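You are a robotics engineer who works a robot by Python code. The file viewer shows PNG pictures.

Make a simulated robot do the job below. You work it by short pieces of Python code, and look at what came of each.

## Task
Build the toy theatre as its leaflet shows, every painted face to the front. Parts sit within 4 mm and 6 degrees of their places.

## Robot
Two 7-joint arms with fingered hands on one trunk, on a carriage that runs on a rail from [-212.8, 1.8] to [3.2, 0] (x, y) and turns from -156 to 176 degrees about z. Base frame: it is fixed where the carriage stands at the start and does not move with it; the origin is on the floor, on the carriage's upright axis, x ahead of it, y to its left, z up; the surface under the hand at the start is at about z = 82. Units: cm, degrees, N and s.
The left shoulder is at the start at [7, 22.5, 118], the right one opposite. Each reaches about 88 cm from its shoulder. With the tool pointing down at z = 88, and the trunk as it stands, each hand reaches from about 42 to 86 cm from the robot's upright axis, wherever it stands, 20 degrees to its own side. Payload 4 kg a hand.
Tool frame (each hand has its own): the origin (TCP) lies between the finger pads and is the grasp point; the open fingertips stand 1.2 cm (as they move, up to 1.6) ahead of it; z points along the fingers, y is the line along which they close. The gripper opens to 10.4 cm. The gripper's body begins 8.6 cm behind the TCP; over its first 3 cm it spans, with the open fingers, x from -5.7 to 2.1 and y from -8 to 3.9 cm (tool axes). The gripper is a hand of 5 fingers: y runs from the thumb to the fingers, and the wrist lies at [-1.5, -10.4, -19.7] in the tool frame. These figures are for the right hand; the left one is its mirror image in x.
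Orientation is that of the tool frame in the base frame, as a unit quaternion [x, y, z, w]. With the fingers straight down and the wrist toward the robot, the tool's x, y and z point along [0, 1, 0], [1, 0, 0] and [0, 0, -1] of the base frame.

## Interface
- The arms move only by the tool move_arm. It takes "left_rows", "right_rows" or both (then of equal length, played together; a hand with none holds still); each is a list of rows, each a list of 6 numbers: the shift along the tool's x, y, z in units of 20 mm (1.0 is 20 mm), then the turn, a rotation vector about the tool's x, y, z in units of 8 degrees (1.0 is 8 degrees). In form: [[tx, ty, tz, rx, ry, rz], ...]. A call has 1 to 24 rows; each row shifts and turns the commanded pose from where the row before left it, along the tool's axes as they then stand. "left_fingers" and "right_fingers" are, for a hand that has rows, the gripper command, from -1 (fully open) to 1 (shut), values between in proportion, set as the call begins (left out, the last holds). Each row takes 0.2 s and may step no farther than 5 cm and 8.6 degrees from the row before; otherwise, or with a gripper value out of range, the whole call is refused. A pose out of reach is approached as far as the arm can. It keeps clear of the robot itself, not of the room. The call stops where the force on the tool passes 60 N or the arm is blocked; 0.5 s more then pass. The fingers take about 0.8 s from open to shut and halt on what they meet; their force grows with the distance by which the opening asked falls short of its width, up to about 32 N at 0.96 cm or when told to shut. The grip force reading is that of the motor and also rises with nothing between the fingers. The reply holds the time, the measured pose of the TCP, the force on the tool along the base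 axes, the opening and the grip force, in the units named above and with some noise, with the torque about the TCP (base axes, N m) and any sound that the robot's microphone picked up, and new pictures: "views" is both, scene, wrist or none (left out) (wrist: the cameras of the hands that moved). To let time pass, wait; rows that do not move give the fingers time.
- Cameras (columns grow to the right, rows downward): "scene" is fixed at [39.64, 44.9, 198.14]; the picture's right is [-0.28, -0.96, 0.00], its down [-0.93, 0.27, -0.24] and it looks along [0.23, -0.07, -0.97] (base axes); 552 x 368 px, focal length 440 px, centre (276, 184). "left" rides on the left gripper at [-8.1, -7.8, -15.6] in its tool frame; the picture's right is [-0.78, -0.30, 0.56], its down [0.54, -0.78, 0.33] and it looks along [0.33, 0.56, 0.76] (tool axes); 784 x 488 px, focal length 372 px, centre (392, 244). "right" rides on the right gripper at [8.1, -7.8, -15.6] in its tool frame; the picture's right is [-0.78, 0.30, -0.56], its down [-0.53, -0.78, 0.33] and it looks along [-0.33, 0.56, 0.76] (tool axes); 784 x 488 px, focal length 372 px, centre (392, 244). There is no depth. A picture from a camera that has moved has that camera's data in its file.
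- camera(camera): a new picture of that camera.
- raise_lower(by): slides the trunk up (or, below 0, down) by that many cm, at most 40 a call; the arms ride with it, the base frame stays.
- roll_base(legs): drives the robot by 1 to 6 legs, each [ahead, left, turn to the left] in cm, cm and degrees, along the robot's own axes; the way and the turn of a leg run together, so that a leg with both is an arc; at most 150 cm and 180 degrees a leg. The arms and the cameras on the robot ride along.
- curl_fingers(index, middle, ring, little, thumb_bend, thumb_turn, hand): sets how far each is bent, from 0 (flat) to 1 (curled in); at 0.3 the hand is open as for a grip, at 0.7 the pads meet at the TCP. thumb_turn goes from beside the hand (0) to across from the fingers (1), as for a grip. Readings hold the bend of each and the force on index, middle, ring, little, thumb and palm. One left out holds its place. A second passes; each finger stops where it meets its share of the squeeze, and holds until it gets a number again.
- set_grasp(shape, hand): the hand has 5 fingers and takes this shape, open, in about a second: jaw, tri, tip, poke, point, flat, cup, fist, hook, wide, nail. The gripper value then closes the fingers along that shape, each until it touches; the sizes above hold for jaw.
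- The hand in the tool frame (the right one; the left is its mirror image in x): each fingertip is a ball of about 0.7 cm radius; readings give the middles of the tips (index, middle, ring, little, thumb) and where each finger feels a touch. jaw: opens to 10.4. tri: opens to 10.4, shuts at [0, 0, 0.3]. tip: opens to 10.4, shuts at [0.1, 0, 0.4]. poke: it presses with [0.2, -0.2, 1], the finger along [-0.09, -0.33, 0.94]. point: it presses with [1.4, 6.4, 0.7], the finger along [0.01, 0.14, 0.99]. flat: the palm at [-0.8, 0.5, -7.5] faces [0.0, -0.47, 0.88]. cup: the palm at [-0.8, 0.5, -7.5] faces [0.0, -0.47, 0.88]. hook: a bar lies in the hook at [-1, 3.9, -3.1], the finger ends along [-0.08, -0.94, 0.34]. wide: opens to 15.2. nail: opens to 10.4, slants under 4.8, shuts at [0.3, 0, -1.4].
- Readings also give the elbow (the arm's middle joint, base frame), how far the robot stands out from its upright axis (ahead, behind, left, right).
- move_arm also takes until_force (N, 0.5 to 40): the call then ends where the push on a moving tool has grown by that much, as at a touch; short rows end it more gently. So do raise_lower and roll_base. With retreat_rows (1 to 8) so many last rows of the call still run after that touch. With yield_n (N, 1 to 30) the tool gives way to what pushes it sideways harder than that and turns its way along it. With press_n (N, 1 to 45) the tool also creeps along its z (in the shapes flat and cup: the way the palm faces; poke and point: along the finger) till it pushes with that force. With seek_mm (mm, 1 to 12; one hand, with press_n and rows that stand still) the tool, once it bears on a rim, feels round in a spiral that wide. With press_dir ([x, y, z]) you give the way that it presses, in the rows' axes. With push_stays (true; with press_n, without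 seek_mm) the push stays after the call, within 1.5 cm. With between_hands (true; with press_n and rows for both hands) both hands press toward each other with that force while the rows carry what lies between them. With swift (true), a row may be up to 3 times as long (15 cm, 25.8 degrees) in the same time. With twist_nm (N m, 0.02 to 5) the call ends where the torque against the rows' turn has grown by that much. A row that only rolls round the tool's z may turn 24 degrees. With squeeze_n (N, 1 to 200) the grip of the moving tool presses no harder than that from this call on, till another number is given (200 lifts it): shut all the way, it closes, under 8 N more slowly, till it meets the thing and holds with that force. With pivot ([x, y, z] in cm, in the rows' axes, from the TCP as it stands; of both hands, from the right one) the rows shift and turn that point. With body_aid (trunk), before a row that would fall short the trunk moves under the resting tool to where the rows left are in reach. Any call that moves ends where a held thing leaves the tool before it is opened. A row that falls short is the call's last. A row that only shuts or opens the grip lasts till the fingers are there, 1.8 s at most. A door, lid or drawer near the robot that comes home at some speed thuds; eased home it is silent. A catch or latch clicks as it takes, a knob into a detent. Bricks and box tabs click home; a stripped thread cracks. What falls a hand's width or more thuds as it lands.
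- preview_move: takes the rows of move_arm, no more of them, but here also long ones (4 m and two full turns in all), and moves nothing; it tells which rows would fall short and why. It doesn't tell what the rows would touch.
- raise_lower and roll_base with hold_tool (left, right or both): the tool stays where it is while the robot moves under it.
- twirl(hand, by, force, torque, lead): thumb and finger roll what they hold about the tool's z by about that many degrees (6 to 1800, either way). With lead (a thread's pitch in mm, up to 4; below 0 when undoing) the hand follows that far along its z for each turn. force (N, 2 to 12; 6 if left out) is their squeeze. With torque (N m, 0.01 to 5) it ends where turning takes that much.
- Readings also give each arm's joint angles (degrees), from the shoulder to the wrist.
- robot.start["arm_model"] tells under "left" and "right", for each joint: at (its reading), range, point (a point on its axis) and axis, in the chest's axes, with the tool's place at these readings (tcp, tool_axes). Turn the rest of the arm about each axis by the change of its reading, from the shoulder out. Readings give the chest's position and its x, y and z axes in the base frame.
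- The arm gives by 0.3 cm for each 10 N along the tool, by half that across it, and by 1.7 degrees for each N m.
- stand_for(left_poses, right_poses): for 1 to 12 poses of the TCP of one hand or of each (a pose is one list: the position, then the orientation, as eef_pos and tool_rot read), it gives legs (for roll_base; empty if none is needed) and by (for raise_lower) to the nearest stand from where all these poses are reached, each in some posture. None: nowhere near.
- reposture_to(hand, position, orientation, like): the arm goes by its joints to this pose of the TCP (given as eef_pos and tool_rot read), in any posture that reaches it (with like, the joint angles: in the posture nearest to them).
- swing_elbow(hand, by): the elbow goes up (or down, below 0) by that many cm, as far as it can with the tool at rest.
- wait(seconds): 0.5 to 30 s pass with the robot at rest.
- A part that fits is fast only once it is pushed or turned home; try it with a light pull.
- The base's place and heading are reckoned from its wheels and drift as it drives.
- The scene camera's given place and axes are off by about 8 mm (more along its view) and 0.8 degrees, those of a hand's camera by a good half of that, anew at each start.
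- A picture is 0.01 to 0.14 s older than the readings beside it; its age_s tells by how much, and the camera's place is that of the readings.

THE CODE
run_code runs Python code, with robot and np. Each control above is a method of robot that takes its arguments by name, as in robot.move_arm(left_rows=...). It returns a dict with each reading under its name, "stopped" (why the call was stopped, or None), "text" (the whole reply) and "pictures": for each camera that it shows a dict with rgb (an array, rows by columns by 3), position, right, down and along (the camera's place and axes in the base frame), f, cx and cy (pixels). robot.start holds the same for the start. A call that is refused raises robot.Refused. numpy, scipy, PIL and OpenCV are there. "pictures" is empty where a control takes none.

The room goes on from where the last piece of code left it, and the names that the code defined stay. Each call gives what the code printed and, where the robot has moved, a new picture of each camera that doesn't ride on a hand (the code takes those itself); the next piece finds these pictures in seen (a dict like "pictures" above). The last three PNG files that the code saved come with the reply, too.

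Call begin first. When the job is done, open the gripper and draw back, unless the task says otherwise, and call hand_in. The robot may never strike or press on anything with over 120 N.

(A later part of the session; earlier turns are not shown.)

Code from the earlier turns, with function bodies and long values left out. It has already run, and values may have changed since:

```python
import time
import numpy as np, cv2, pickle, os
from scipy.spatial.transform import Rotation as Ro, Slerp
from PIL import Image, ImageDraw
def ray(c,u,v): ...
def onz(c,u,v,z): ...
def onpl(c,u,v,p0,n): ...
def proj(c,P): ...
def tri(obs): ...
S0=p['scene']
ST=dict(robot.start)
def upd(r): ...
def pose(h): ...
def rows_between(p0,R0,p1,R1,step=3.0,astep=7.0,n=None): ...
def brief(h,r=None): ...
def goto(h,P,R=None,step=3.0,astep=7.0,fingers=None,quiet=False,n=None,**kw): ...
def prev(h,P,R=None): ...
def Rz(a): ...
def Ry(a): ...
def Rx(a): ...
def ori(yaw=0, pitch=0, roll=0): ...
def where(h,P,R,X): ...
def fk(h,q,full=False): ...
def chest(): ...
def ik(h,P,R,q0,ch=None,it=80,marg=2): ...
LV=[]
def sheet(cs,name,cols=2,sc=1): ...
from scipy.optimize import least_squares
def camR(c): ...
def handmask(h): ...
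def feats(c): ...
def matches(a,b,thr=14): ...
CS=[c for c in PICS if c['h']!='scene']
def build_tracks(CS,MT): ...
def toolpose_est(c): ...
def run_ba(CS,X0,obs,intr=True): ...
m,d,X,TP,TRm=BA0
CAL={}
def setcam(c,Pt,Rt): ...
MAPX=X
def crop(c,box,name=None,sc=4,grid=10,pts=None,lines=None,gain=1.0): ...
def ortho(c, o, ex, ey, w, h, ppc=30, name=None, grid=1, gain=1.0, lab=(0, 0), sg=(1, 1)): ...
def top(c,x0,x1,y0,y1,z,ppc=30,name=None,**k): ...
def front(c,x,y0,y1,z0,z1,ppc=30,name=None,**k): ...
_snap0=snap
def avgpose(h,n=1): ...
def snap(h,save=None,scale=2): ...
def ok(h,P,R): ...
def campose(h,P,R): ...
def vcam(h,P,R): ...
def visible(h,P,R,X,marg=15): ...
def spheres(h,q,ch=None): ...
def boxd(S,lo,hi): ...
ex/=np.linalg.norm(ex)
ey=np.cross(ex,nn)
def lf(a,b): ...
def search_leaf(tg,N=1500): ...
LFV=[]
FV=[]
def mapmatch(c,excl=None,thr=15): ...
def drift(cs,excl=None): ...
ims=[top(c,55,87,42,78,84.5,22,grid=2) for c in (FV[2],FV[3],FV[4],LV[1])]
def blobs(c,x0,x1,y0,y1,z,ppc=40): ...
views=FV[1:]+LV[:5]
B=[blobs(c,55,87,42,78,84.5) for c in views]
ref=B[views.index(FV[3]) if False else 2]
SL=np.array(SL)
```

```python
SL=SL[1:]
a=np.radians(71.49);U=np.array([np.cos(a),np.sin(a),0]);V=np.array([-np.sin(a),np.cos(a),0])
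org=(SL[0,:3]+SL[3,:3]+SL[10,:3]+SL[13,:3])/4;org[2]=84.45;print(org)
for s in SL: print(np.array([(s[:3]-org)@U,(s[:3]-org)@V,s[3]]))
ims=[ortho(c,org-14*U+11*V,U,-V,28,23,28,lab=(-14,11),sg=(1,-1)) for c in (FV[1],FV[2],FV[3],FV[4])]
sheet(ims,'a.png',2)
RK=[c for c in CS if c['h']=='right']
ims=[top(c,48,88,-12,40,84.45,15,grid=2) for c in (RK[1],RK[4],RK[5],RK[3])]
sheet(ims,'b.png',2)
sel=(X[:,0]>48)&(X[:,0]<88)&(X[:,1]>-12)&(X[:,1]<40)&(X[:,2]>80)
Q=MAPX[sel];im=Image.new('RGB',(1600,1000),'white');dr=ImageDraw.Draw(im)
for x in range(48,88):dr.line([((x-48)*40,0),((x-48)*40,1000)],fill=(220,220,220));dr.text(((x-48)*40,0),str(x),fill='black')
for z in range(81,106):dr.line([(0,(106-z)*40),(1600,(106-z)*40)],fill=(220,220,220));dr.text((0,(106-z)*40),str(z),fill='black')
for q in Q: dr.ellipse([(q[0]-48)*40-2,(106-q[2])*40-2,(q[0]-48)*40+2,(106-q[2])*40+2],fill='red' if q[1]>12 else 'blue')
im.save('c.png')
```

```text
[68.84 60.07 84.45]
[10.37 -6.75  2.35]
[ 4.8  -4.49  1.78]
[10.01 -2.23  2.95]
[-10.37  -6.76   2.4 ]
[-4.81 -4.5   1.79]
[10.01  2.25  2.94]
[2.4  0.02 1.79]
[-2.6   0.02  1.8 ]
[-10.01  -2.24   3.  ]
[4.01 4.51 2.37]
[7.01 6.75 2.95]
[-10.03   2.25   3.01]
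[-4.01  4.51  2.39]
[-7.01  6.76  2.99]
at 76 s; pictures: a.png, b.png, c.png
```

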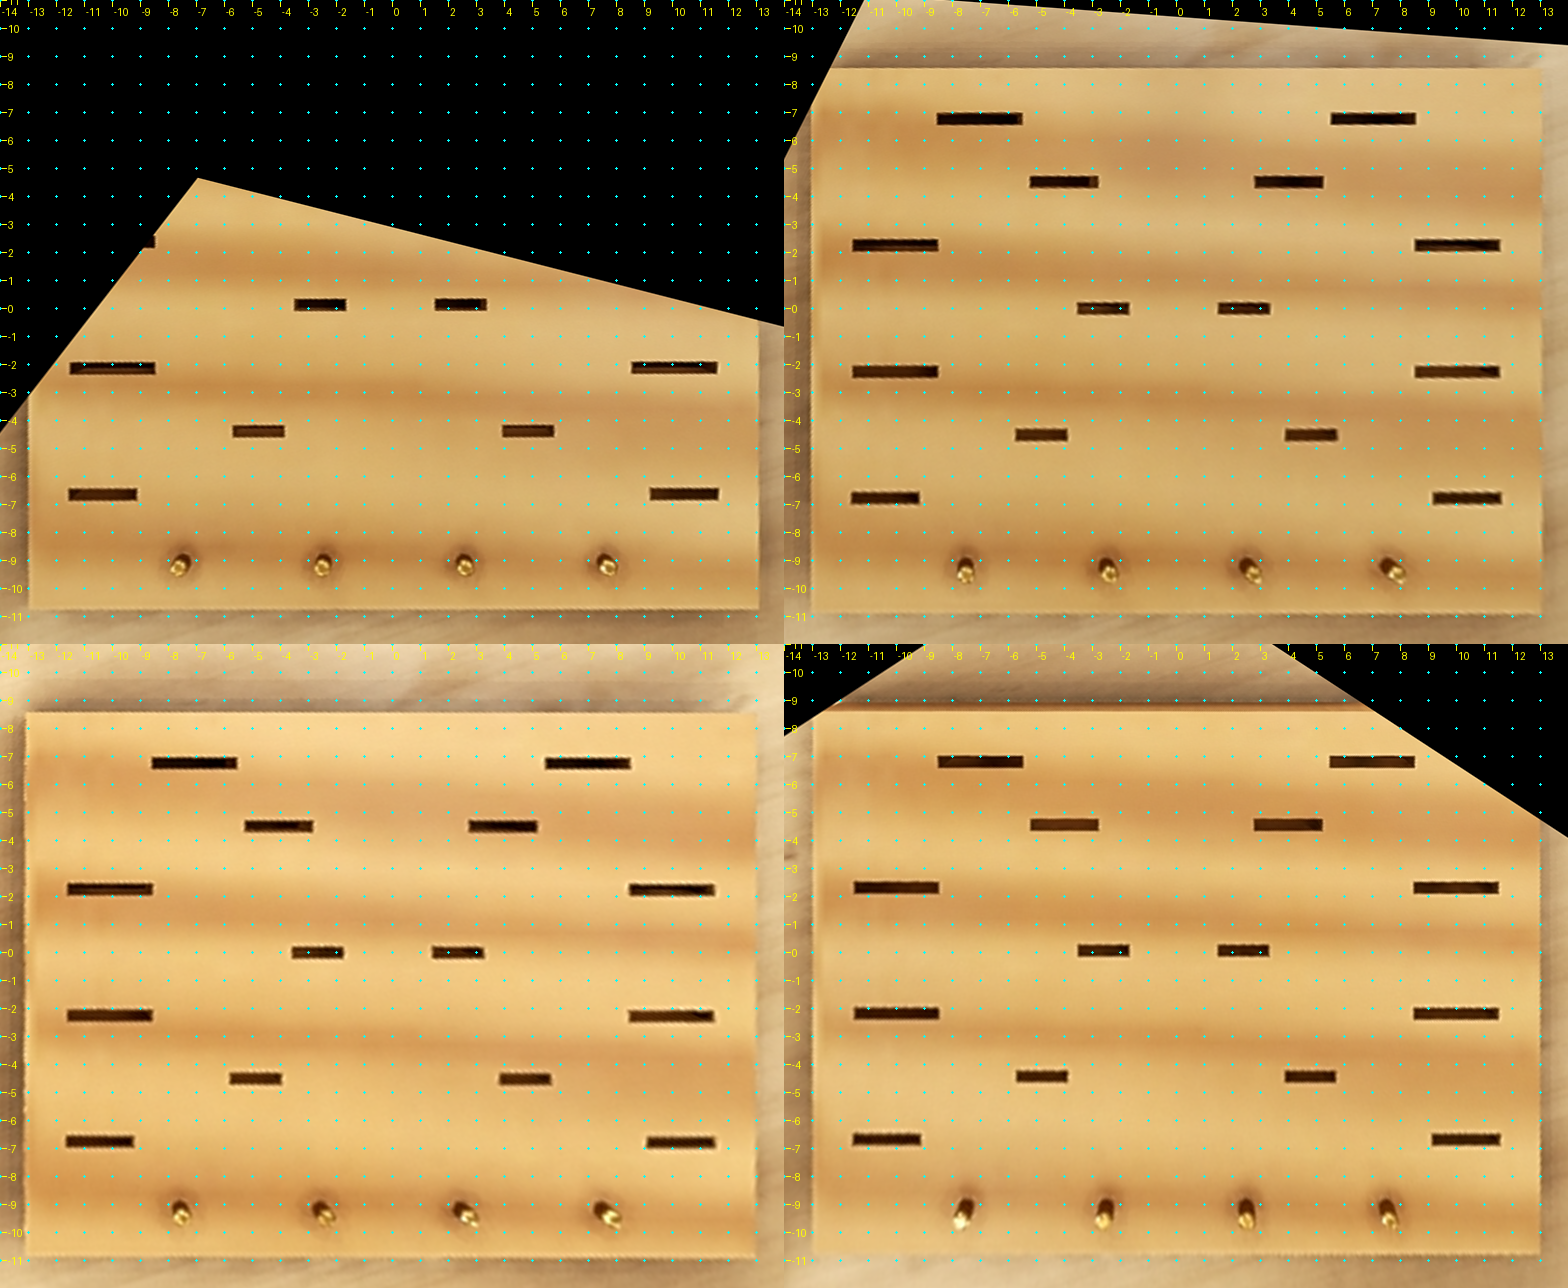

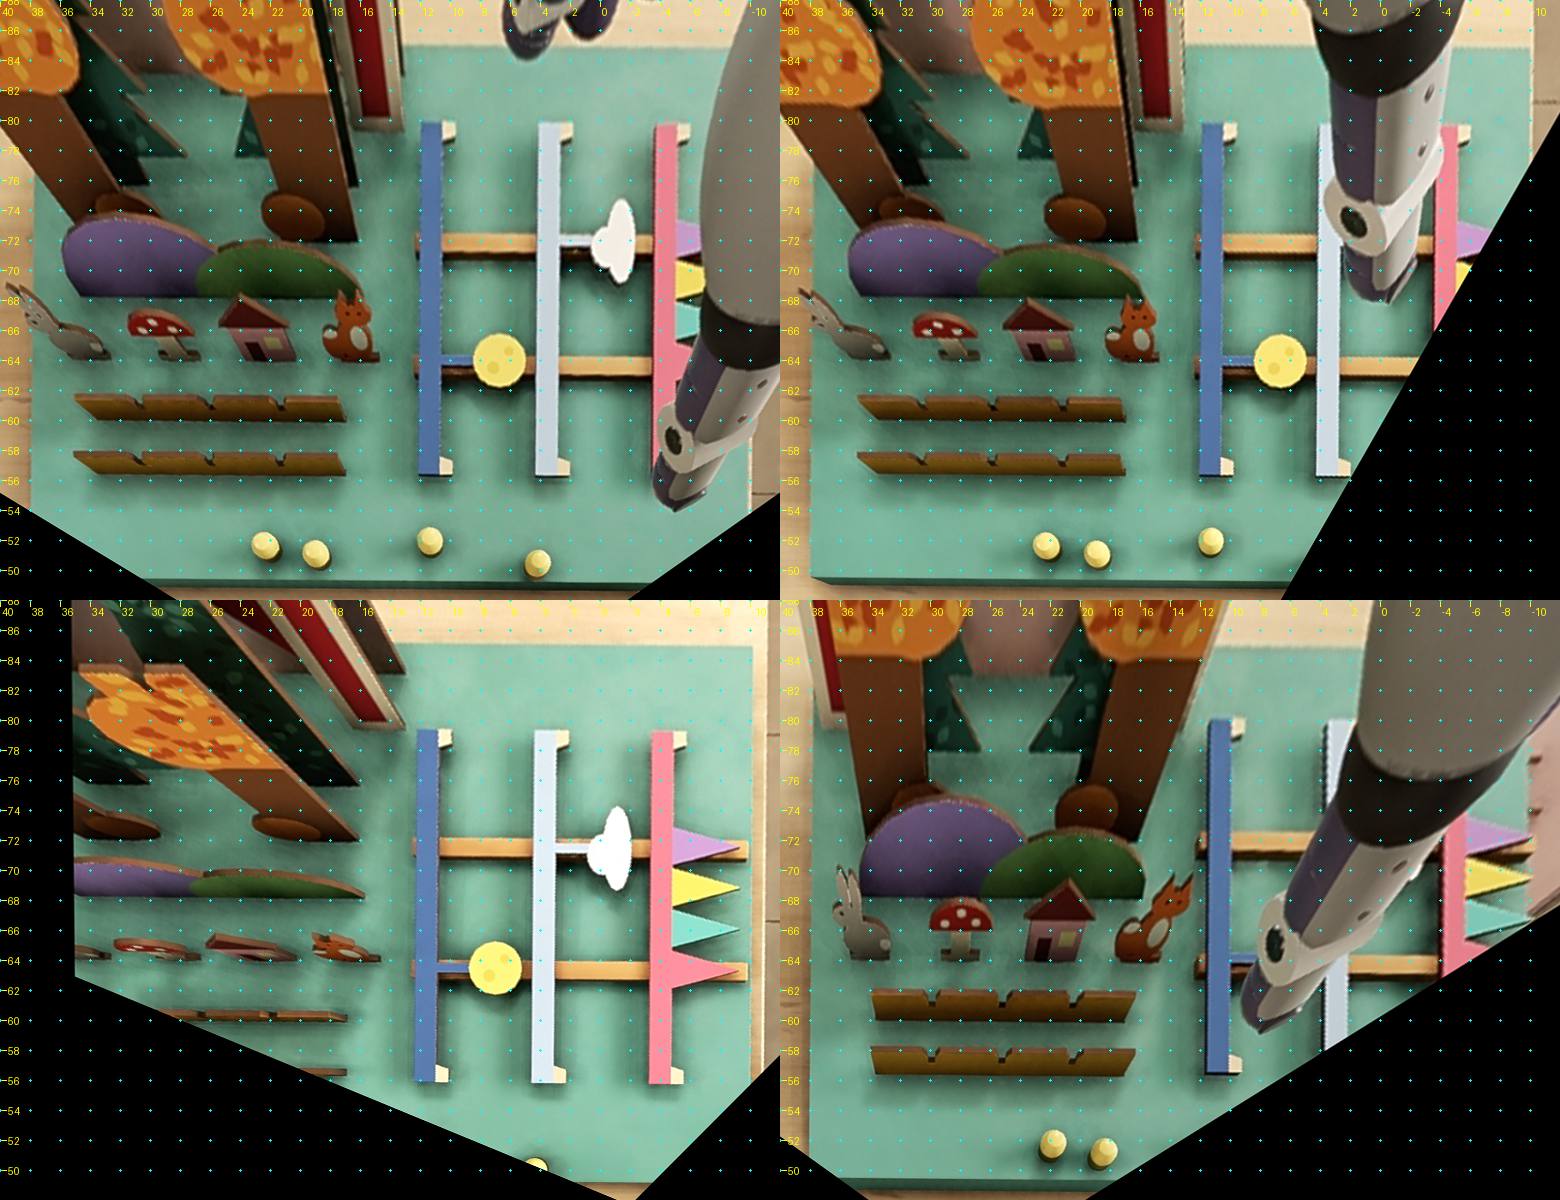

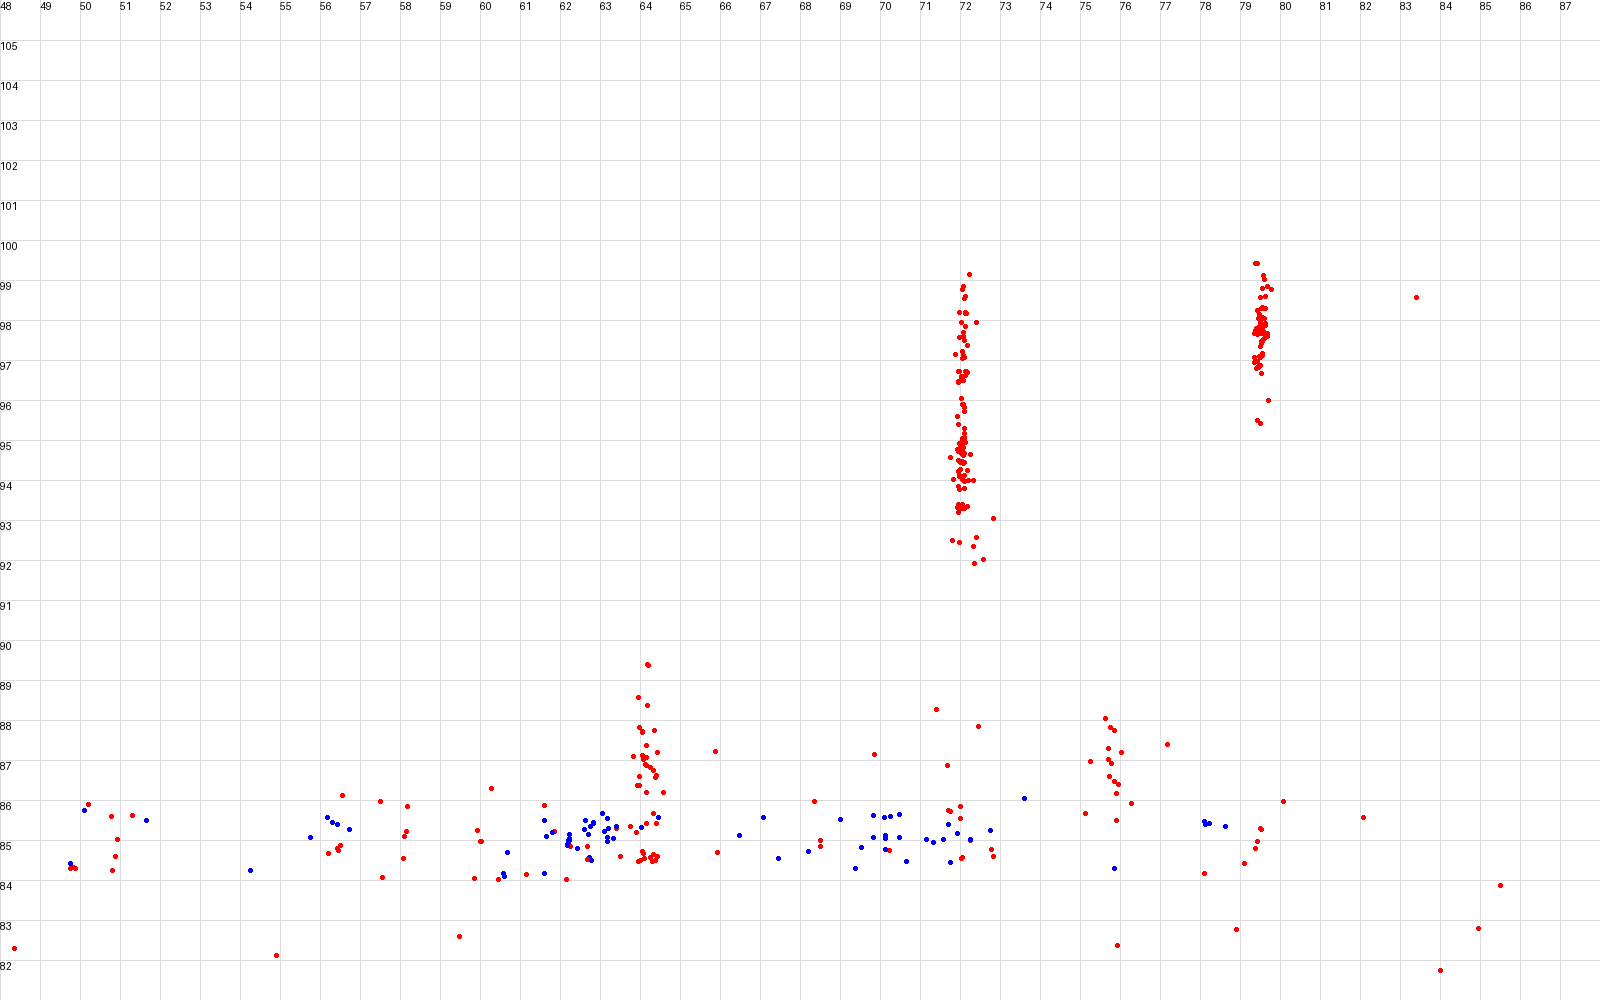

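```python
goto('right',[55,55,114],ori(30,10,0))
def still(h,f=None,n=1,**kw):
    a={h+'_rows':[[0]*6]*n}
    if f is not None:a[h+'_fingers']=f
    return upd(robot.move_arm(**a,**kw))
def toolcam(c):
    t,R=CAL[c['h']];return dict(rgb=c['rgb'],position=t,right=R[:,0],down=R[:,1],along=R[:,2],f=371.8,cx=392,cy=244)
def profile(c,x=1.2,ppc=28):
    return ortho(toolcam(c),[x,-10,-13],[0,1,0],[0,0,1],19,16,ppc,lab=(-10,-13))
ims=[]
for sh in('jaw','tip','nail'):
    upd(robot.set_grasp(shape=sh,hand='right'))
    for f in(-1,0.5,1):
        r=still('right',f,3);r=still('right',None,3)
        print(sh,f,r['right_finger_gap'],r['right_bend'],r['right_fingertips'],r['right_finger forces'],r['right_finger_force'])
        ims.append(profile(snap('right')))
sheet(ims,'a.png',3)
```

```text
right at [ 54.95  54.7  114.23] err [-0.05 -0.3   0.23] aerr 0.5 F [0.5, -0.5, 0.0] gap 10.36 stop None
jaw -1 10.36 [0.3, 0.3, 0.3, 0.3, 0.3, 0.97] [[0.56, 5.85, 0.27], [-1.17, 5.87, 0.39], [-2.8, 5.96, -0.02], [-4.35, 5.68, -1.89], [-0.06, -5.93, 0.24]] [0.1, 0.0, 0.1, 0.0, 0.1, 0.1] 0.0
jaw 0.5 2.73 [0.6, 0.6, 0.6, 0.6, 0.59, 1.0] [[0.59, 2.05, 0.44], [-1.08, 1.95, 0.36], [-2.71, 2.08, -0.08], [-4.3, 2.22, -1.26], [-0.05, -2.17, 0.29]] [0.0, 0.0, 0.0, 0.0, 0.0, 0.0] 0.0
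jaw 1 0.0 [0.7, 0.71, 0.71, 0.71, 0.75, 1.0] [[0.7, 0.4, 0.38], [-0.85, 0.2, 0.3], [-2.74, 0.37, 0.07], [-4.31, 0.6, -1.22], [-0.06, -0.03, 0.01]] [0.1, 0.1, 0.1, 0.0, 0.0, 0.0] 31.4
tip -1 9.85 [0.3, 0.93, 0.95, 0.96, 0.34, 0.97] [[0.0, 5.77, 0.3], [-0.86, -0.44, -4.69], [-2.43, -0.64, -5.56], [-3.56, -0.75, -6.21], [-0.12, -5.82, 0.23]] [0.0, 0.0, 0.1, 0.0, 0.1, 0.0] 0.0
tip 0.5 2.36 [0.59, 0.93, 0.95, 0.96, 0.61, 1.0] [[0.05, 1.98, 0.44], [-0.77, -0.42, -4.76], [-2.47, -0.62, -5.53], [-3.68, -0.8, -6.24], [0.03, -2.17, 0.26]] [0.0, 0.0, 0.0, 0.0, 0.1, 0.0] 0.1
tip 1 0.0 [0.77, 0.96, 0.98, 0.99, 0.74, 1.0] [[0.55, -1.49, -0.38], [-0.97, -0.17, -5.17], [-2.49, -0.68, -6.01], [-3.69, -0.67, -6.67], [-0.69, 1.0, -0.36]] [0.1, 0.0, 0.1, 0.0, 0.1, 0.0] 32.5
nail -1 9.78 [0.3, 0.93, 0.95, 0.96, 0.34, 0.97] [[-0.01, 5.84, 0.16], [-0.97, -0.31, -4.65], [-2.49, -0.77, -5.64], [-3.71, -0.82, -6.26], [0.01, -5.86, 0.18]] [0.0, 0.0, 0.0, 0.1, 0.0, 0.1] 0.2
nail 0.5 2.65 [0.71, 0.93, 0.95, 0.96, 0.5, 1.0] [[0.23, 2.03, -1.43], [-0.89, -0.44, -4.71], [-2.54, -0.7, -5.55], [-3.68, -0.89, -6.16], [0.11, -2.14, -1.5]] [0.0, 0.1, 0.1, 0.0, 0.1, 0.1] 0.1
nail 1 0.01 [0.77, 1.0, 1.0, 1.0, 0.51, 1.0] [[0.47, 0.31, -1.45], [-0.86, -0.21, -5.74], [-2.51, -0.51, -6.46], [-3.64, -0.59, -6.96], [0.24, -0.58, -1.54]] [0.0, 0.1, 0.0, 0.0, 0.0, 0.0] 32.2
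at 104 s; pictures: scene, a.png
```

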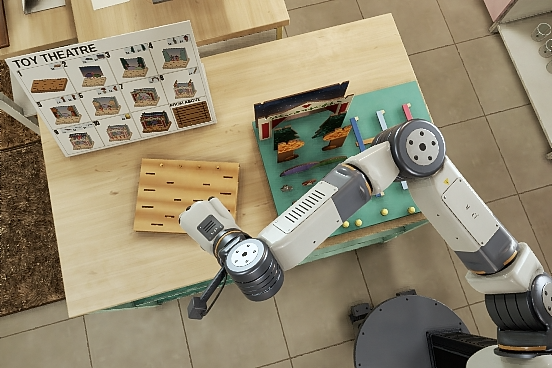

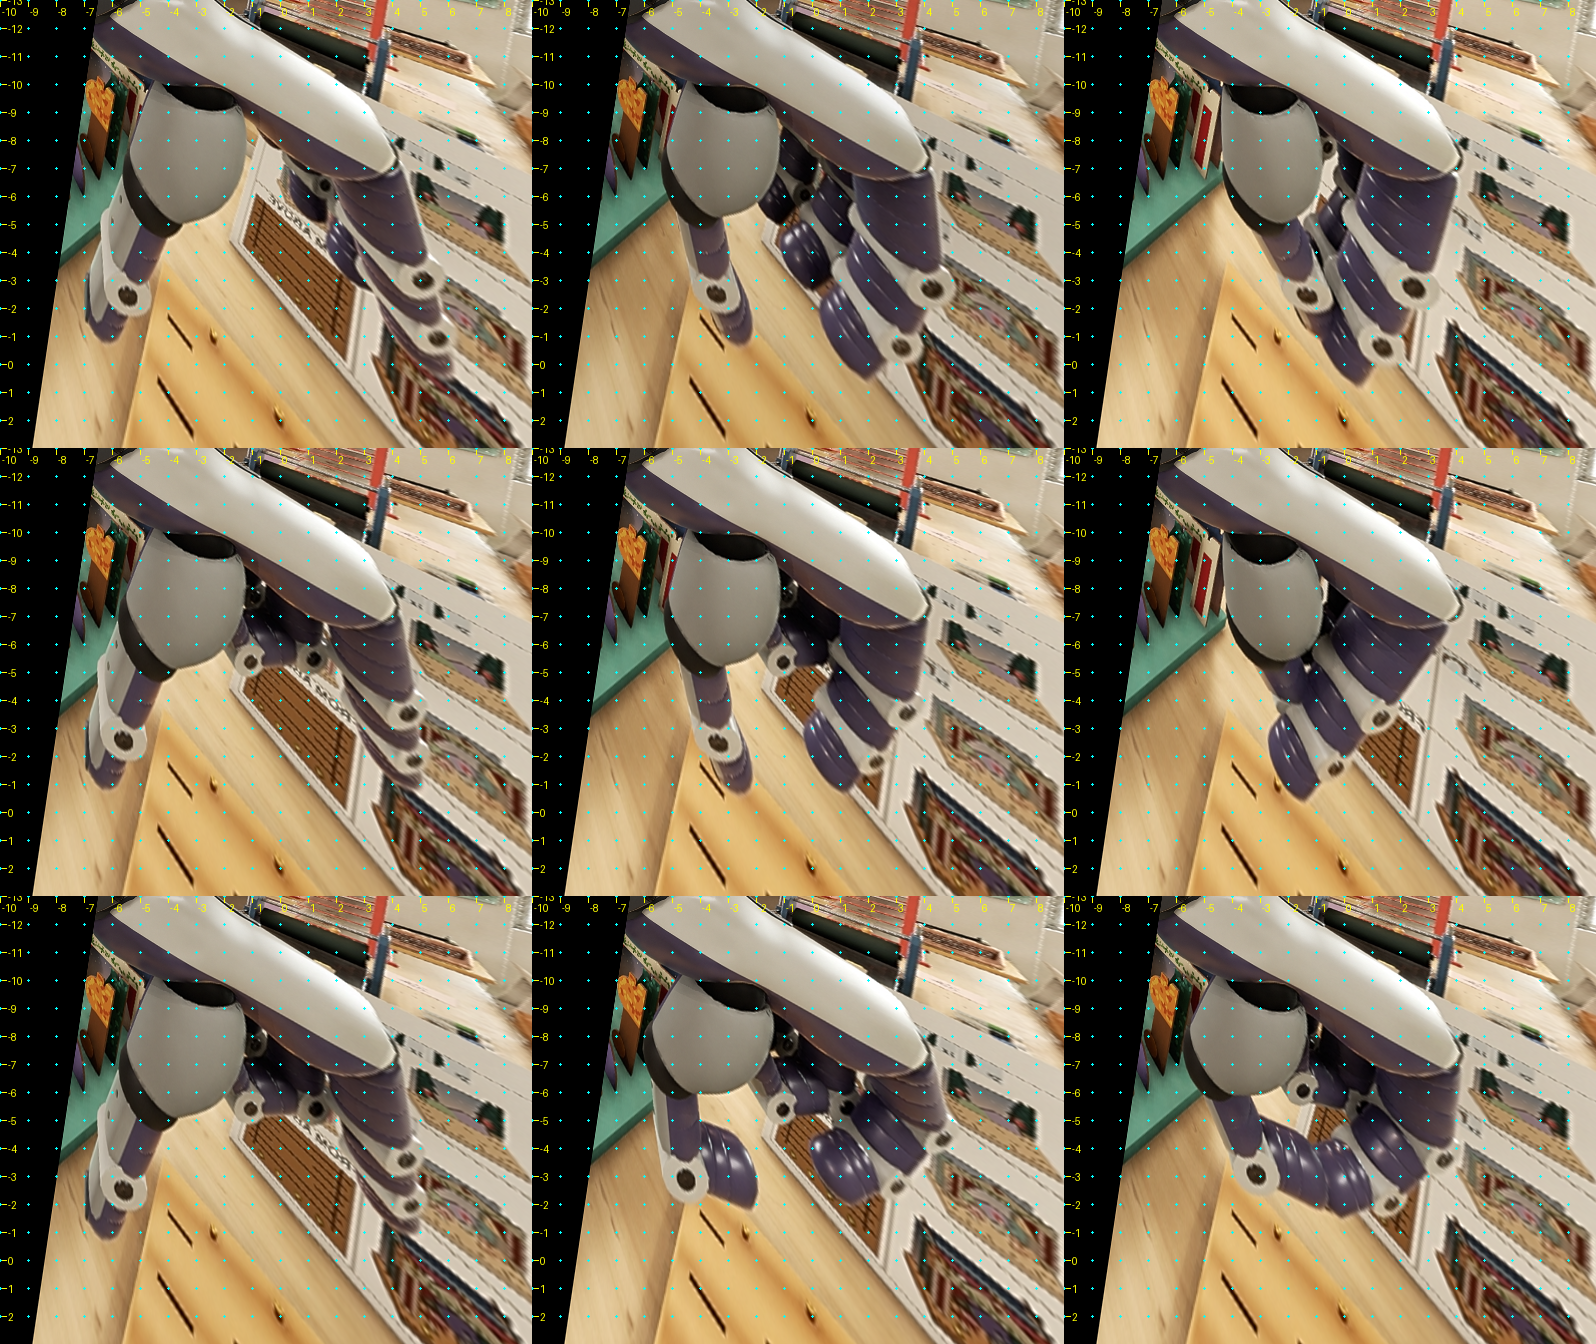

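```python
FL=dict(o=org.copy(),a=161.49)   # floor frame: origin, heading of its back direction
def fax(F=None):
    F=F or FL;a=np.radians(F['a']);V=np.array([np.cos(a),np.sin(a),0]);return np.array([V[1],-V[0],0]),V
def fpt(u,v,z=0,F=None):
    F=F or FL;U,V=fax(F);return F['o']+u*U+v*V+[0,0,z]
SLOTS=np.array([[-7,6.75,3],[7,6.75,3],[-4,4.5,2.4],[4,4.5,2.4],[-10,2.25,3],[10,2.25,3],[-2.6,0,1.8],[2.4,0,1.8],[-10,-2.25,3],[10,-2.25,3],[-4.8,-4.5,1.8],[4.8,-4.5,1.8],[-10.36,-6.75,2.4],[10.36,-6.75,2.4]])
upd(robot.set_grasp(shape='jaw',hand='right'))
still('right',0.9,3)
Rp=ori(65,20)
P1=fpt(-15.5,5.5,-0.5);print(P1)
for z in(14,0):
    q,e=ik('right',P1+[0,0,z],Rp,ST['right_joint angles']);S=spheres('right',q);print(q,e,boxd(S,[68,8,80],[87,40,103]),boxd(S,[49,-10,80],[87,38,90]))
ok('right',P1+[0,0,14],Rp);ok('right',P1,Rp)
```

```text
[58.71 47.11 83.95]
[ 106.48   86.3  -116.29  113.74 -145.28   45.32 -111.55] 0.00044910872050582496 6.377694531830752 6.011802970109057
[   0.34   60.25  -10.78  104.65 -162.     43.97 -128.99] 0.013932871411206778 5.395769532804156 -0.060291572858921505
at 109 s; pictures: scene
```

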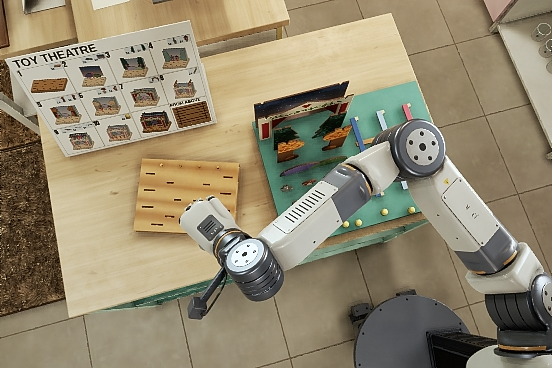

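```python
def clear(h):
    S=spheres(h,ST[h+'_joint angles'])
    return round(boxd(S[6:],[71.5,13,80],[84,38,102]),1),round(boxd(S[6:],[55,14,80],[70,36,90]),1),round(boxd(S[6:],[47,-10,70],[108,97,85]),1)
Rp=ori(60,12)
for z in(18,10,4,0):
    goto('right',P1+[0,0,z],Rp);print(ST['right_joint angles'],ST['right_elbow'],clear('right'))
    if min(clear('right'))<3:break
c=snap('right','r.png',1.5)
```

```text
right at [ 58.84  47.11 101.99] err [ 0.13 -0.    0.04] aerr 0.2 F [0.0, 0.1, -1.1] gap 0.52 stop None
[109.9, 82.7, -109.5, 110.6, -127.7, 58.5, -121.1] [60.32, 2.76, 119.51] (np.float64(15.8), np.float64(22.8), np.float64(26.9))
right at [58.67 46.95 94.1 ] err [-0.04 -0.16  0.15] aerr 0.2 F [-0.6, 0.2, 0.1] gap 0.52 stop None
[100.1, 81.6, -112.9, 109.6, -139.3, 50.2, -110.3] [60.54, 3.6, 118.45] (np.float64(13.5), np.float64(14.9), np.float64(19.3))
right at [58.76 47.5  87.88] err [ 0.05  0.39 -0.07] aerr 0.3 F [-0.2, -0.3, 1.0] gap 0.52 stop None
[91.9, 77.8, -115.6, 105.3, -150.1, 44.0, -98.9] [60.41, 5.75, 117.68] (np.float64(11.7), np.float64(8.7), np.float64(13.2))
right at [58.81 46.81 83.96] err [ 0.1  -0.3   0.01] aerr 0.7 F [0.2, 0.8, 0.0] gap 0.52 stop None
[85.6, 75.8, -115.9, 103.2, -159.0, 42.3, -90.0] [60.26, 6.75, 116.76] (np.float64(10.7), np.float64(4.7), np.float64(9.0))
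at 115 s; pictures: scene, r.png
```

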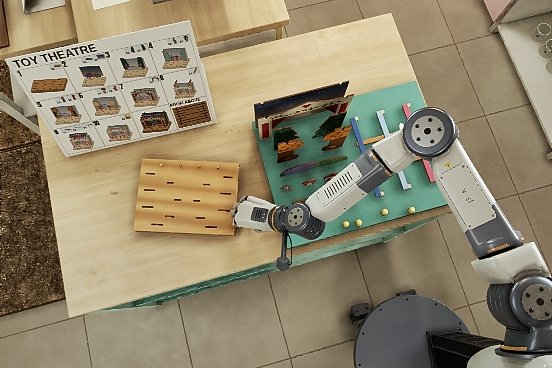

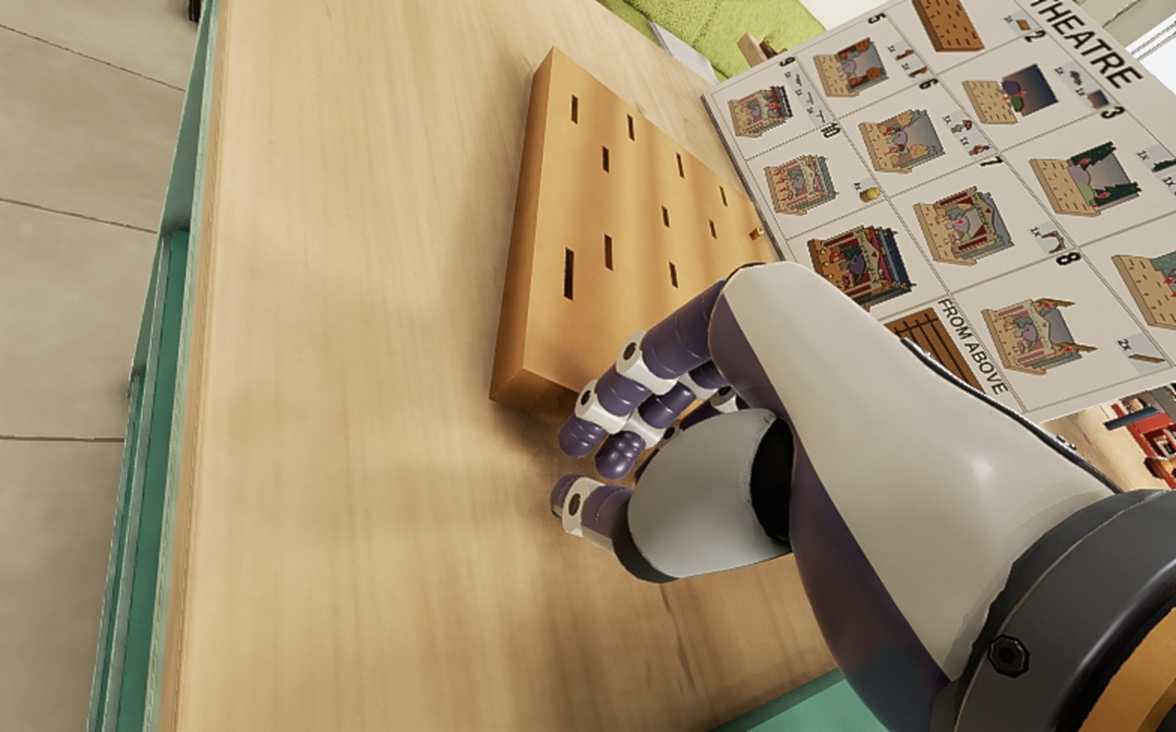

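```python
U,V=fax()
for k in range(3):
    r=goto('right',pose('right')[0]+U*1.3,Rp,step=0.5,until_force=10);print(r['right_finger forces'],r['right_moment'])
    if r['stopped']:break
c=snap('right','r.png',1.5)
```

```text
right at [59.13 48.03 84.1 ] err [-0.09 -0.01  0.14] aerr 0.2 F [-2.0, -3.8, 2.0] gap 0.63 stop None
[1.4, 4.1, 0.0, 0.1, 0.0, 0.0] [0.06, -0.04, -0.03]
right at [59.45 49.39 84.25] err [-0.09  0.13  0.15] aerr 0.3 F [-1.9, -4.6, 5.3] gap 0.62 stop None
[0.1, 7.3, 0.0, 0.1, 0.0, 0.0] [0.11, -0.1, -0.03]
right at [59.92 50.63 84.36] err [0.06 0.01 0.11] aerr 0.4 F [-2.0, -4.1, 4.1] gap 0.53 stop None
[0.1, 5.2, 0.0, 0.0, 0.0, 0.0] [0.06, -0.07, -0.1]
at 118 s; pictures: scene, r.png
```

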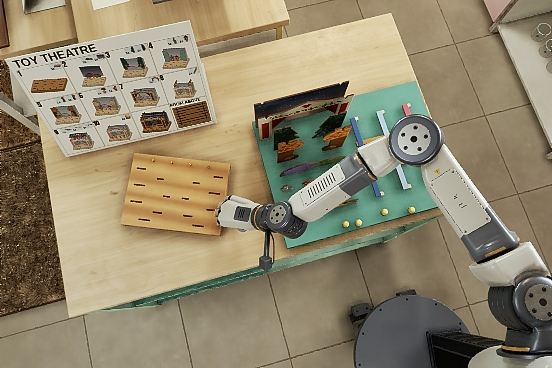

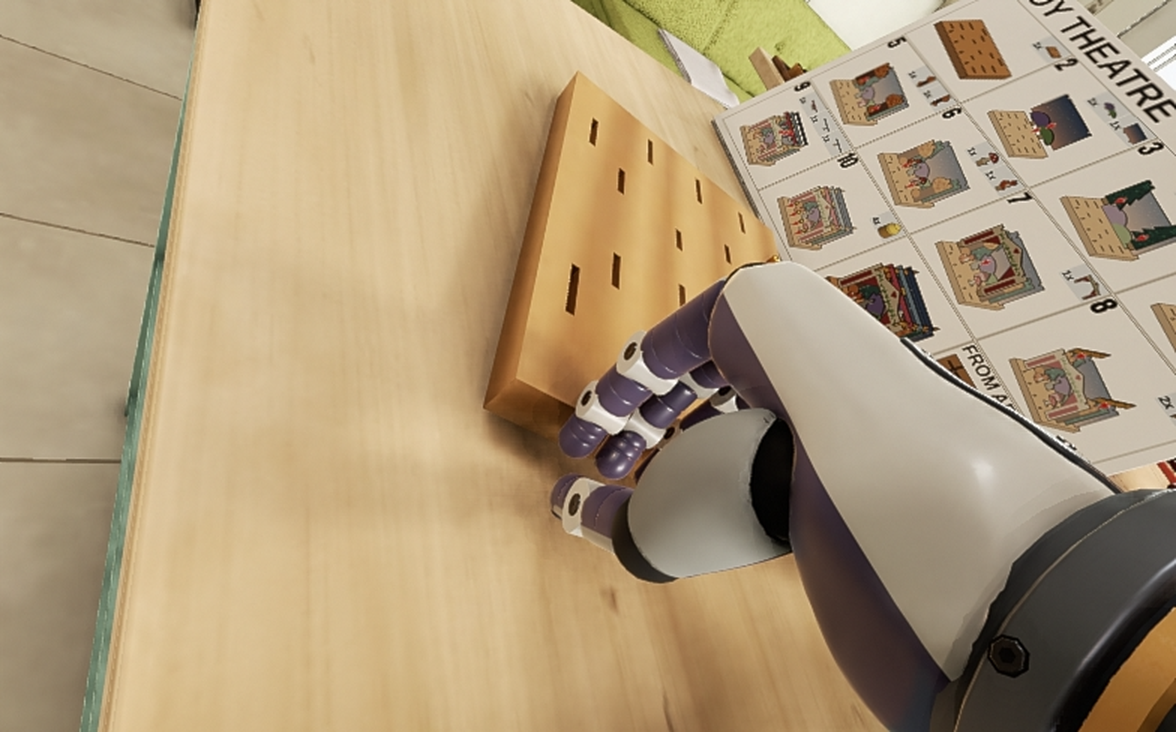

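```python
goto('right',pose('right')[0]-U*1.5+[0,0,1],Rp)
goto('right',pose('right')[0]+[0,0,8],Rp)
Sc=dict(S0);Sc['h']='scene'
big=cv2.resize(Sc['rgb'],None,fx=2,fy=2,interpolation=cv2.INTER_CUBIC)
Xs,uvs=mapmatch(Sc,thr=14);print(len(Xs))
def adj(c,x):
    d=dict(c);R=camR(c)@Ro.from_rotvec(np.radians(x[3:])).as_matrix();d['position']=np.array(c['position'])+x[:3];d['right'],d['down'],d['along']=R.T;return d
s=least_squares(lambda x:np.r_[(proj(adj(Sc,x),Xs)-uvs).ravel(),x*0.3],np.zeros(6),loss='cauchy',f_scale=0.5);print(s.x,np.median(np.abs(s.fun)))
SCAM={k:v for k,v in adj(Sc,s.x).items() if k in('position','right','down','along','f','cx','cy')}
def scene():
    c=_snap0('scene');c.update(SCAM);return c
def slotlines(F=None):
    L=[[fpt(u-l/2,v,0,F),fpt(u+l/2,v,0,F)] for u,v,l in SLOTS]
    L.append([fpt(*q,0,F) for q in[(-13,-10.8),(13,-10.8),(13,8.6),(-13,8.6),(-13,-10.8)]]);return L
crop({**S0,**SCAM},(110,140,260,250),'a.png',8,lines=slotlines());
```

```text
right at [59.43 49.43 84.94] err [-0.01  0.22 -0.42] aerr 0.5 F [-0.2, -0.5, 0.3] gap 0.51 stop None
right at [59.46 49.27 93.01] err [ 0.03 -0.16  0.07] aerr 0.3 F [-0.3, 0.3, -0.4] gap 0.54 stop None
80
[-0.09  0.21 -0.56  0.25  0.39 -0.56] 0.36179328202753425
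at 121 s; pictures: scene, a.png
```

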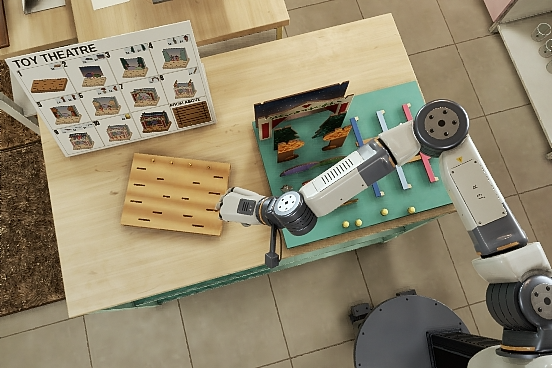

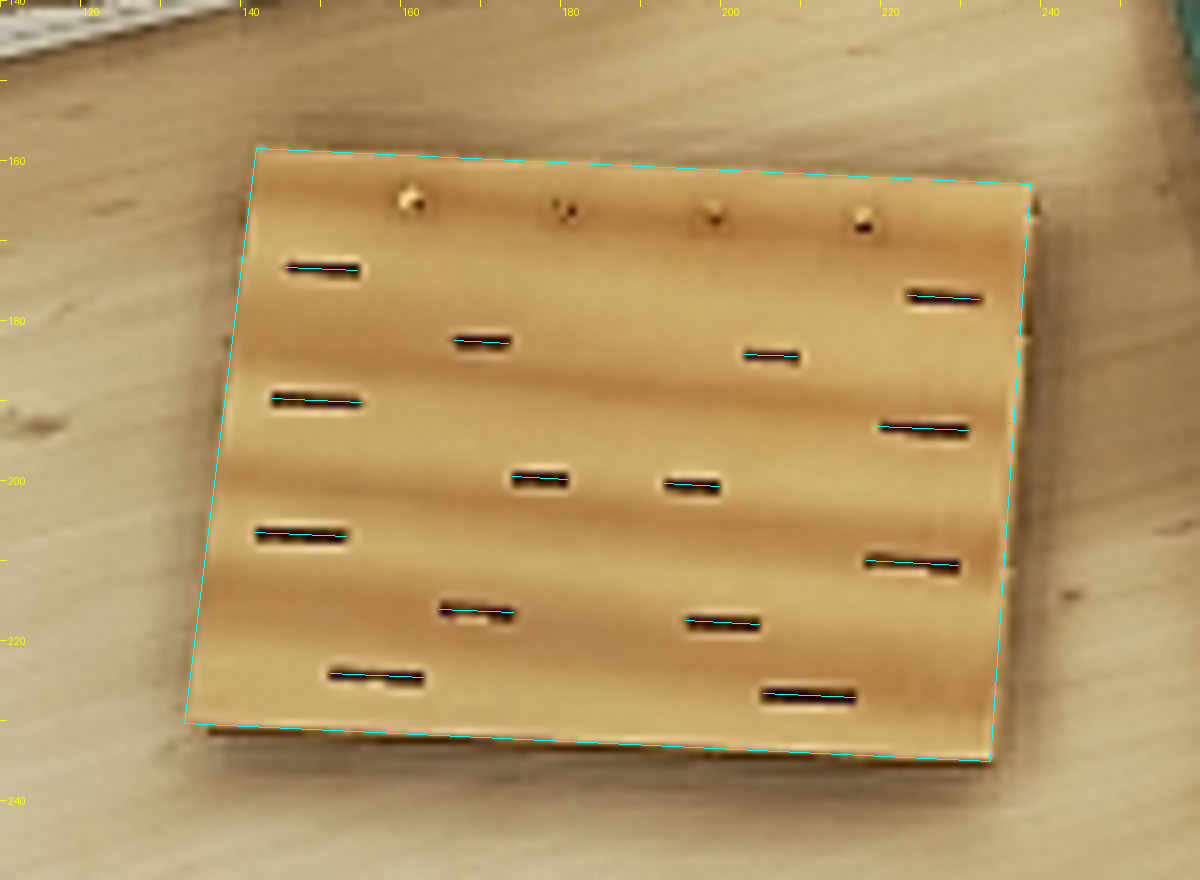

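```python
from scipy.ndimage import map_coordinates,gaussian_filter
from scipy.optimize import minimize
SP=np.array([[u+t*(l/2-.25),v] for u,v,l in SLOTS for t in np.linspace(-1,1,5)])
def track(c,F0=None,rxy=8,ra=40,setit=True):
    F0=F0 or FL;ppc=8
    x0,x1,y0,y1=F0['o'][0]-26,F0['o'][0]+26,F0['o'][1]-26,F0['o'][1]+26
    im=top(c,x0,x1,y0,y1,84.45,ppc,grid=0).astype(np.float32)
    g=im[...,0];cl=cv2.morphologyEx(g,cv2.MORPH_CLOSE,np.ones((9,9),np.uint8))
    clb=cv2.morphologyEx(im[...,2],cv2.MORPH_CLOSE,np.ones((9,9),np.uint8))
    d=np.clip((cl-g)/(cl+1),0,.6)*((cl-clb)>45)
    def sc(D,x,y,a):
        a=np.radians(a);X=x[...,None]+SP[:,0]*np.sin(a)+SP[:,1]*np.cos(a);Y=y[...,None]-SP[:,0]*np.cos(a)+SP[:,1]*np.sin(a)
        return map_coordinates(D,[(x1-X)*ppc-.5,(y1-Y)*ppc-.5],order=1).mean(-1)
    D=gaussian_filter(d,2);gx,gy=np.meshgrid(F0['o'][0]+np.arange(-rxy,rxy+.01,.3),F0['o'][1]+np.arange(-rxy,rxy+.01,.3));best=(-1,)
    for a in F0['a']+np.arange(-ra,ra+.01,1.5):
        s=sc(D,gx,gy,a);i=s.argmax()
        if s.flat[i]>best[0]:best=(s.flat[i],gx.flat[i],gy.flat[i],a)
    D=gaussian_filter(d,1)
    r=minimize(lambda x:-sc(D,np.array(x[0]),np.array(x[1]),x[2]),best[1:],method='Nelder-Mead',options=dict(xatol=1e-3,fatol=1e-6,initial_simplex=np.array(best[1:])+np.r_[np.zeros((1,3)),np.diag([.2,.2,1])]))
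    F=dict(o=np.array([r.x[0],r.x[1],84.45]),a=float(r.x[2]))
    print('floor',F['o'][:2],'a %.2f'%F['a'],'score %.2f'%-r.fun,'corners',np.array([fpt(*q,0,F)[:2] for q in[(-13,-10.8),(13,-10.8),(13,8.6),(-13,8.6)]]).round(1).tolist())
    if setit: FL.update(F)
    return F
track({**S0,**SCAM},setit=False);track(scene())
```

```text
floor [68.81 60.05] a 161.49 score 0.53 corners [[74.9, 44.3], [83.2, 68.9], [64.8, 75.1], [56.5, 50.4]]
floor [70.32 62.7 ] a 157.64 score 0.53 corners [[75.4, 46.6], [85.3, 70.6], [67.3, 78.0], [57.4, 53.9]]
at 121 s; pictures: none, as the robot has not moved
```

```python
goto('right',[58,50,104],ori(50,0))
r=upd(robot.roll_base(legs=[[0,0,20]]));print(r['robot x, y, heading'],r['stopped'],r['right_eef_pos'],r['right_elbow'])
r=upd(robot.set_grasp(shape='wide',hand='right'));r=still('right',-1,4);print(r['right_fingertips'])
U,V=fax();Pc=fpt(0,-1.1,0)
for yaw in(68,38,8):
    print(yaw,ok('right',Pc+[0,0,6],ori(yaw,0)),ok('right',Pc+[0,0,-1],ori(yaw,0)))
```

```text
right at [ 58.04  49.95 103.7 ] err [ 0.04 -0.05 -0.3 ] aerr 0.2 F [0.6, -0.3, 0.2] gap 0.54 stop None
[2.49, -0.17, 99.6] None [37.47, 65.84, 103.69] [52.59, 28.45, 122.81]
[[0.57, 8.21, -1.44], [-1.2, 8.35, -1.35], [-2.76, 8.32, -1.73], [-4.47, 7.55, -3.48], [-0.02, -8.22, -1.52]]
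NO [71.34 62.28 90.45] right hand would fall short: row 12 (row 12: joint 7 at its end (1 is at the shoulder); short by 1.9 cm and 0.0 degrees; another posture of the arm reaches the last pose; with body_aid the robot looks for a place from which the rows are in reach)
NO [71.34 62.28 83.45] right hand would fall short: row 12 (row 12: joint 7 at its end (1 is at the shoulder); short by 3.2 cm and 0.0 degrees; another posture of the arm reaches the last pose; with body_aid the robot looks for a place from which the rows are in reach)
68 False False
38 True True
8 True True
at 127 s; pictures: scene
```

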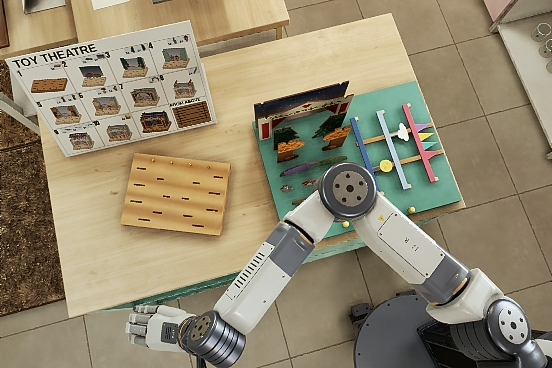

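```python
Pc=fpt(0.5,-1.1,0)
if ok('right',Pc+[0,0,8],ori(50,0)):
    goto('right',Pc+[0,0,14],ori(50,0));goto('right',Pc+[0,0,1],ori(50,0));print(clear('right'),ST['right_joint angles'])
    r=goto('right',Pc+[0,0,-1.5],ori(50,0),step=0.4,until_force=5);brief('right')
    r=still('right',None,6,press_n=15);brief('right')
    r=upd(robot.move_arm(right_rows=[[0,0,0,0,0,0.3]]*6,press_n=15));brief('right');print(r['right_fingertips'])
    track(scene())
```

```text
right at [71.3  62.82 98.45] err [-0.23  0.07  0.  ] aerr 0.3 F [-0.2, -0.1, 0.8] gap 15.16 stop None
right at [71.76 62.88 85.67] err [0.23 0.13 0.22] aerr 0.2 F [-0.8, -0.5, 0.6] gap 15.16 stop None
(np.float64(7.5), np.float64(14.7), np.float64(12.8)) [79.8, 76.0, -105.0, 49.1, -95.9, 36.3, -146.3]
right at [71.5  62.64 83.71] err [-0.03 -0.11  0.76] aerr 0.6 F [0.1, 0.2, 2.4] gap 15.2 stop stopped in row 7 (right hand): the force on the tool changed by as much as was asked; the commanded pose now lies on the row's line, as far along as the tool got
right pos [71.5  62.64 83.71] F [0.1, 0.2, 2.4] M [0.04, -0.02, -0.01] gap 15.2 ff [0.1, 1.4, 0.0, 0.1, 0.9, 0.0] stop stopped in row 7 (right hand): the force on the tool changed by as much as was asked; the commanded pose now lies on the row's line, as far along as the tool got
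right pos [71.51 62.71 83.51] F [-1.9, -3.4, 15.3] M [0.31, -0.42, 0.04] gap 15.2 ff [0.0, 10.2, 0.0, 0.0, 4.7, 0.1] stop None
right pos [71.44 62.97 83.54] F [0.1, 3.0, 14.8] M [0.1, -0.37, 0.77] gap 15.2 ff [0.0, 12.3, 0.1, 0.1, 5.4, 0.1] stop None
[[0.57, 8.21, -1.44], [-0.86, 8.55, -1.38], [-2.76, 8.32, -1.73], [-4.47, 7.57, -3.56], [0.1, -8.43, -1.45]]
floor [70.34 62.76] a 157.60 score 0.29 corners [[75.4, 46.6], [85.3, 70.7], [67.3, 78.1], [57.4, 54.0]]
at 137 s; pictures: scene
```

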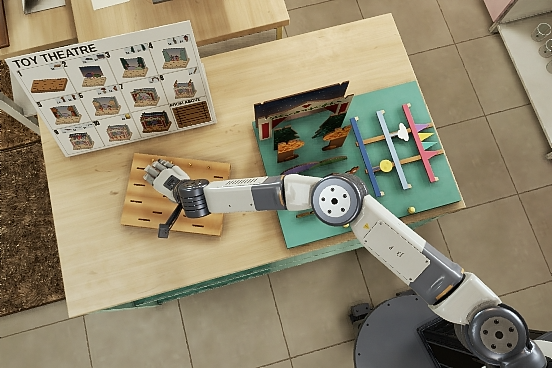

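```python
goto('right',pose('right')[0]+[0,0,6])
upd(robot.set_grasp(shape='jaw',hand='right'));still('right',0.95,4)
CC=14.5
def sim(F,uv,dang,rad=0,ds=0.5):
    # drag the point uv so that the floor turns by dang (deg), with 'rad' cm of radial pull spread over it
    com=fpt(0,-1.1,0,F)[:2];a=F['a'];pt=fpt(*uv,0,F)[:2];r=pt-com;path=[pt.copy()];Fs=[]
    n=max(4,int(abs(dang)/3));w=np.radians(dang/n)
    for i in range(n):
        L=np.linalg.norm(r);t=np.array([-r[1],r[0]])/L
        com=com+t*w*CC**2/L+r/L*rad/n
        r=Rz(dang/n)[:2,:2]@r;a+=dang/n;path.append(com+r)
        Fs.append(dict(o=np.r_[com+1.1*np.array([np.cos(np.radians(a)),np.sin(np.radians(a))]),84.45],a=a))
    return np.array(path),Fs
CN=[(-11,-9),(11,-9),(11,6.8),(-11,6.8)]
def bounds(Fs):
    Q=np.array([fpt(*q,0,F)[:2] for F in Fs for q in[(-13,-10.8),(13,-10.8),(13,8.6),(-13,8.6)]]);return Q.min(0),Q.max(0)
def plan(F,goal,ga,ns,seq=None):
    import itertools;best=[]
    for sq in ([seq] if seq else itertools.product(range(4),repeat=ns)):
        def run(x):
            f=F;pen=[];out=[]
            for k,ci in enumerate(sq):
                path,Fs=sim2(f,CN[ci],x[2*k],x[2*k+1]);f=Fs[-1];lo,hi=bounds(Fs[::2]);out.append((ci,x[2*k],x[2*k+1],f['o'][:2].round(1),round(f['a'])))
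                pen+=[max(0,43-lo[0]),max(0,40.5-lo[1]),max(0,hi[0]-86),max(0,np.linalg.norm(path-[2.5,0],axis=1).max()-94),0.05*x[2*k+1],0.3*max(0,-x[2*k+1]),0.01*x[2*k]]
            return np.r_[f['o'][:2]-goal,(f['a']-ga)*.3,pen],out
        s=least_squares(lambda x:run(x)[0],np.tile([(ga-F['a'])/ns,0],ns),max_nfev=15);best.append((s.cost,run(s.x)[1]))
    best.sort(key=lambda x:x[0]);return best
def sim2(F,uv,dang,rad):
    com=fpt(0,-1.1,0,F)[:2];a=F['a'];pt=fpt(*uv,0,F)[:2];r=pt-com;path=[pt.copy()];Fs=[];n=6;w=np.radians(dang/n)
    c_,s_=np.cos(w/2),np.sin(w/2);H=np.array([[c_,-s_],[s_,c_]]);L=np.linalg.norm(r)
    for i in range(n):
        r=H@r;com=com+np.array([-r[1],r[0]])/L*w*CC**2/L+r/L*rad/n;r=H@r;a+=dang/n;path.append(com+r)
        Fs.append(dict(o=np.r_[com+1.1*np.array([np.cos(np.radians(a)),np.sin(np.radians(a))]),84.45],a=a))
    return np.array(path),Fs
t=time.time();b=plan(FL,[63.5,57],25,3);print(time.time()-t)
for x in b[:4]:print(x)
```

```text
right at [71.61 62.82 88.64] err [ 0.17 -0.15 -0.9 ] aerr 2.0 F [-0.5, 0.4, 0.0] gap 15.18 stop None
6.728731155395508
(np.float64(3.182752953200099), [(0, np.float64(-53.04185975659746), np.float64(12.56937217525027), array([54.8, 54.8]), 105), (3, np.float64(-51.21967947825689), np.float64(-5.720244345990433), array([69.3, 59.8]), 53), (1, np.float64(-26.116446512950358), np.float64(1.878734022684129), array([62.8, 57. ]), 27)])
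(np.float64(3.8968156315096962), [(0, np.float64(-77.83522848188429), np.float64(-5.748954763730568), array([56.2, 76.7]), 80), (1, np.float64(-30.424820543553608), np.float64(18.24843103954033), array([58.3, 56.7]), 49), (3, np.float64(-21.701474263842613), np.float64(0.4103270662236176), array([64.4, 57.1]), 28)])
(np.float64(4.788369393856154), [(0, np.float64(-80.96849607046254), np.float64(-7.850081303508157), array([56.9, 79.1]), 77), (1, np.float64(-21.35961583946075), np.float64(12.671528311506595), array([58.7, 65.1]), 55), (2, np.float64(-27.325449104068195), np.float64(6.111199899984469), array([63.3, 56.2]), 28)])
(np.float64(5.960713465092921), [(0, np.float64(-66.50897569157966), np.float64(5.629254145147281), array([53.5, 64.3]), 91), (2, np.float64(-42.74591906168463), np.float64(11.582944372196689), array([68.2, 56.1]), 48), (1, np.float64(-21.309253514769615), np.float64(-1.5136661820662982), array([62.6, 57.1]), 27)])
at 143 s; pictures: scene
```

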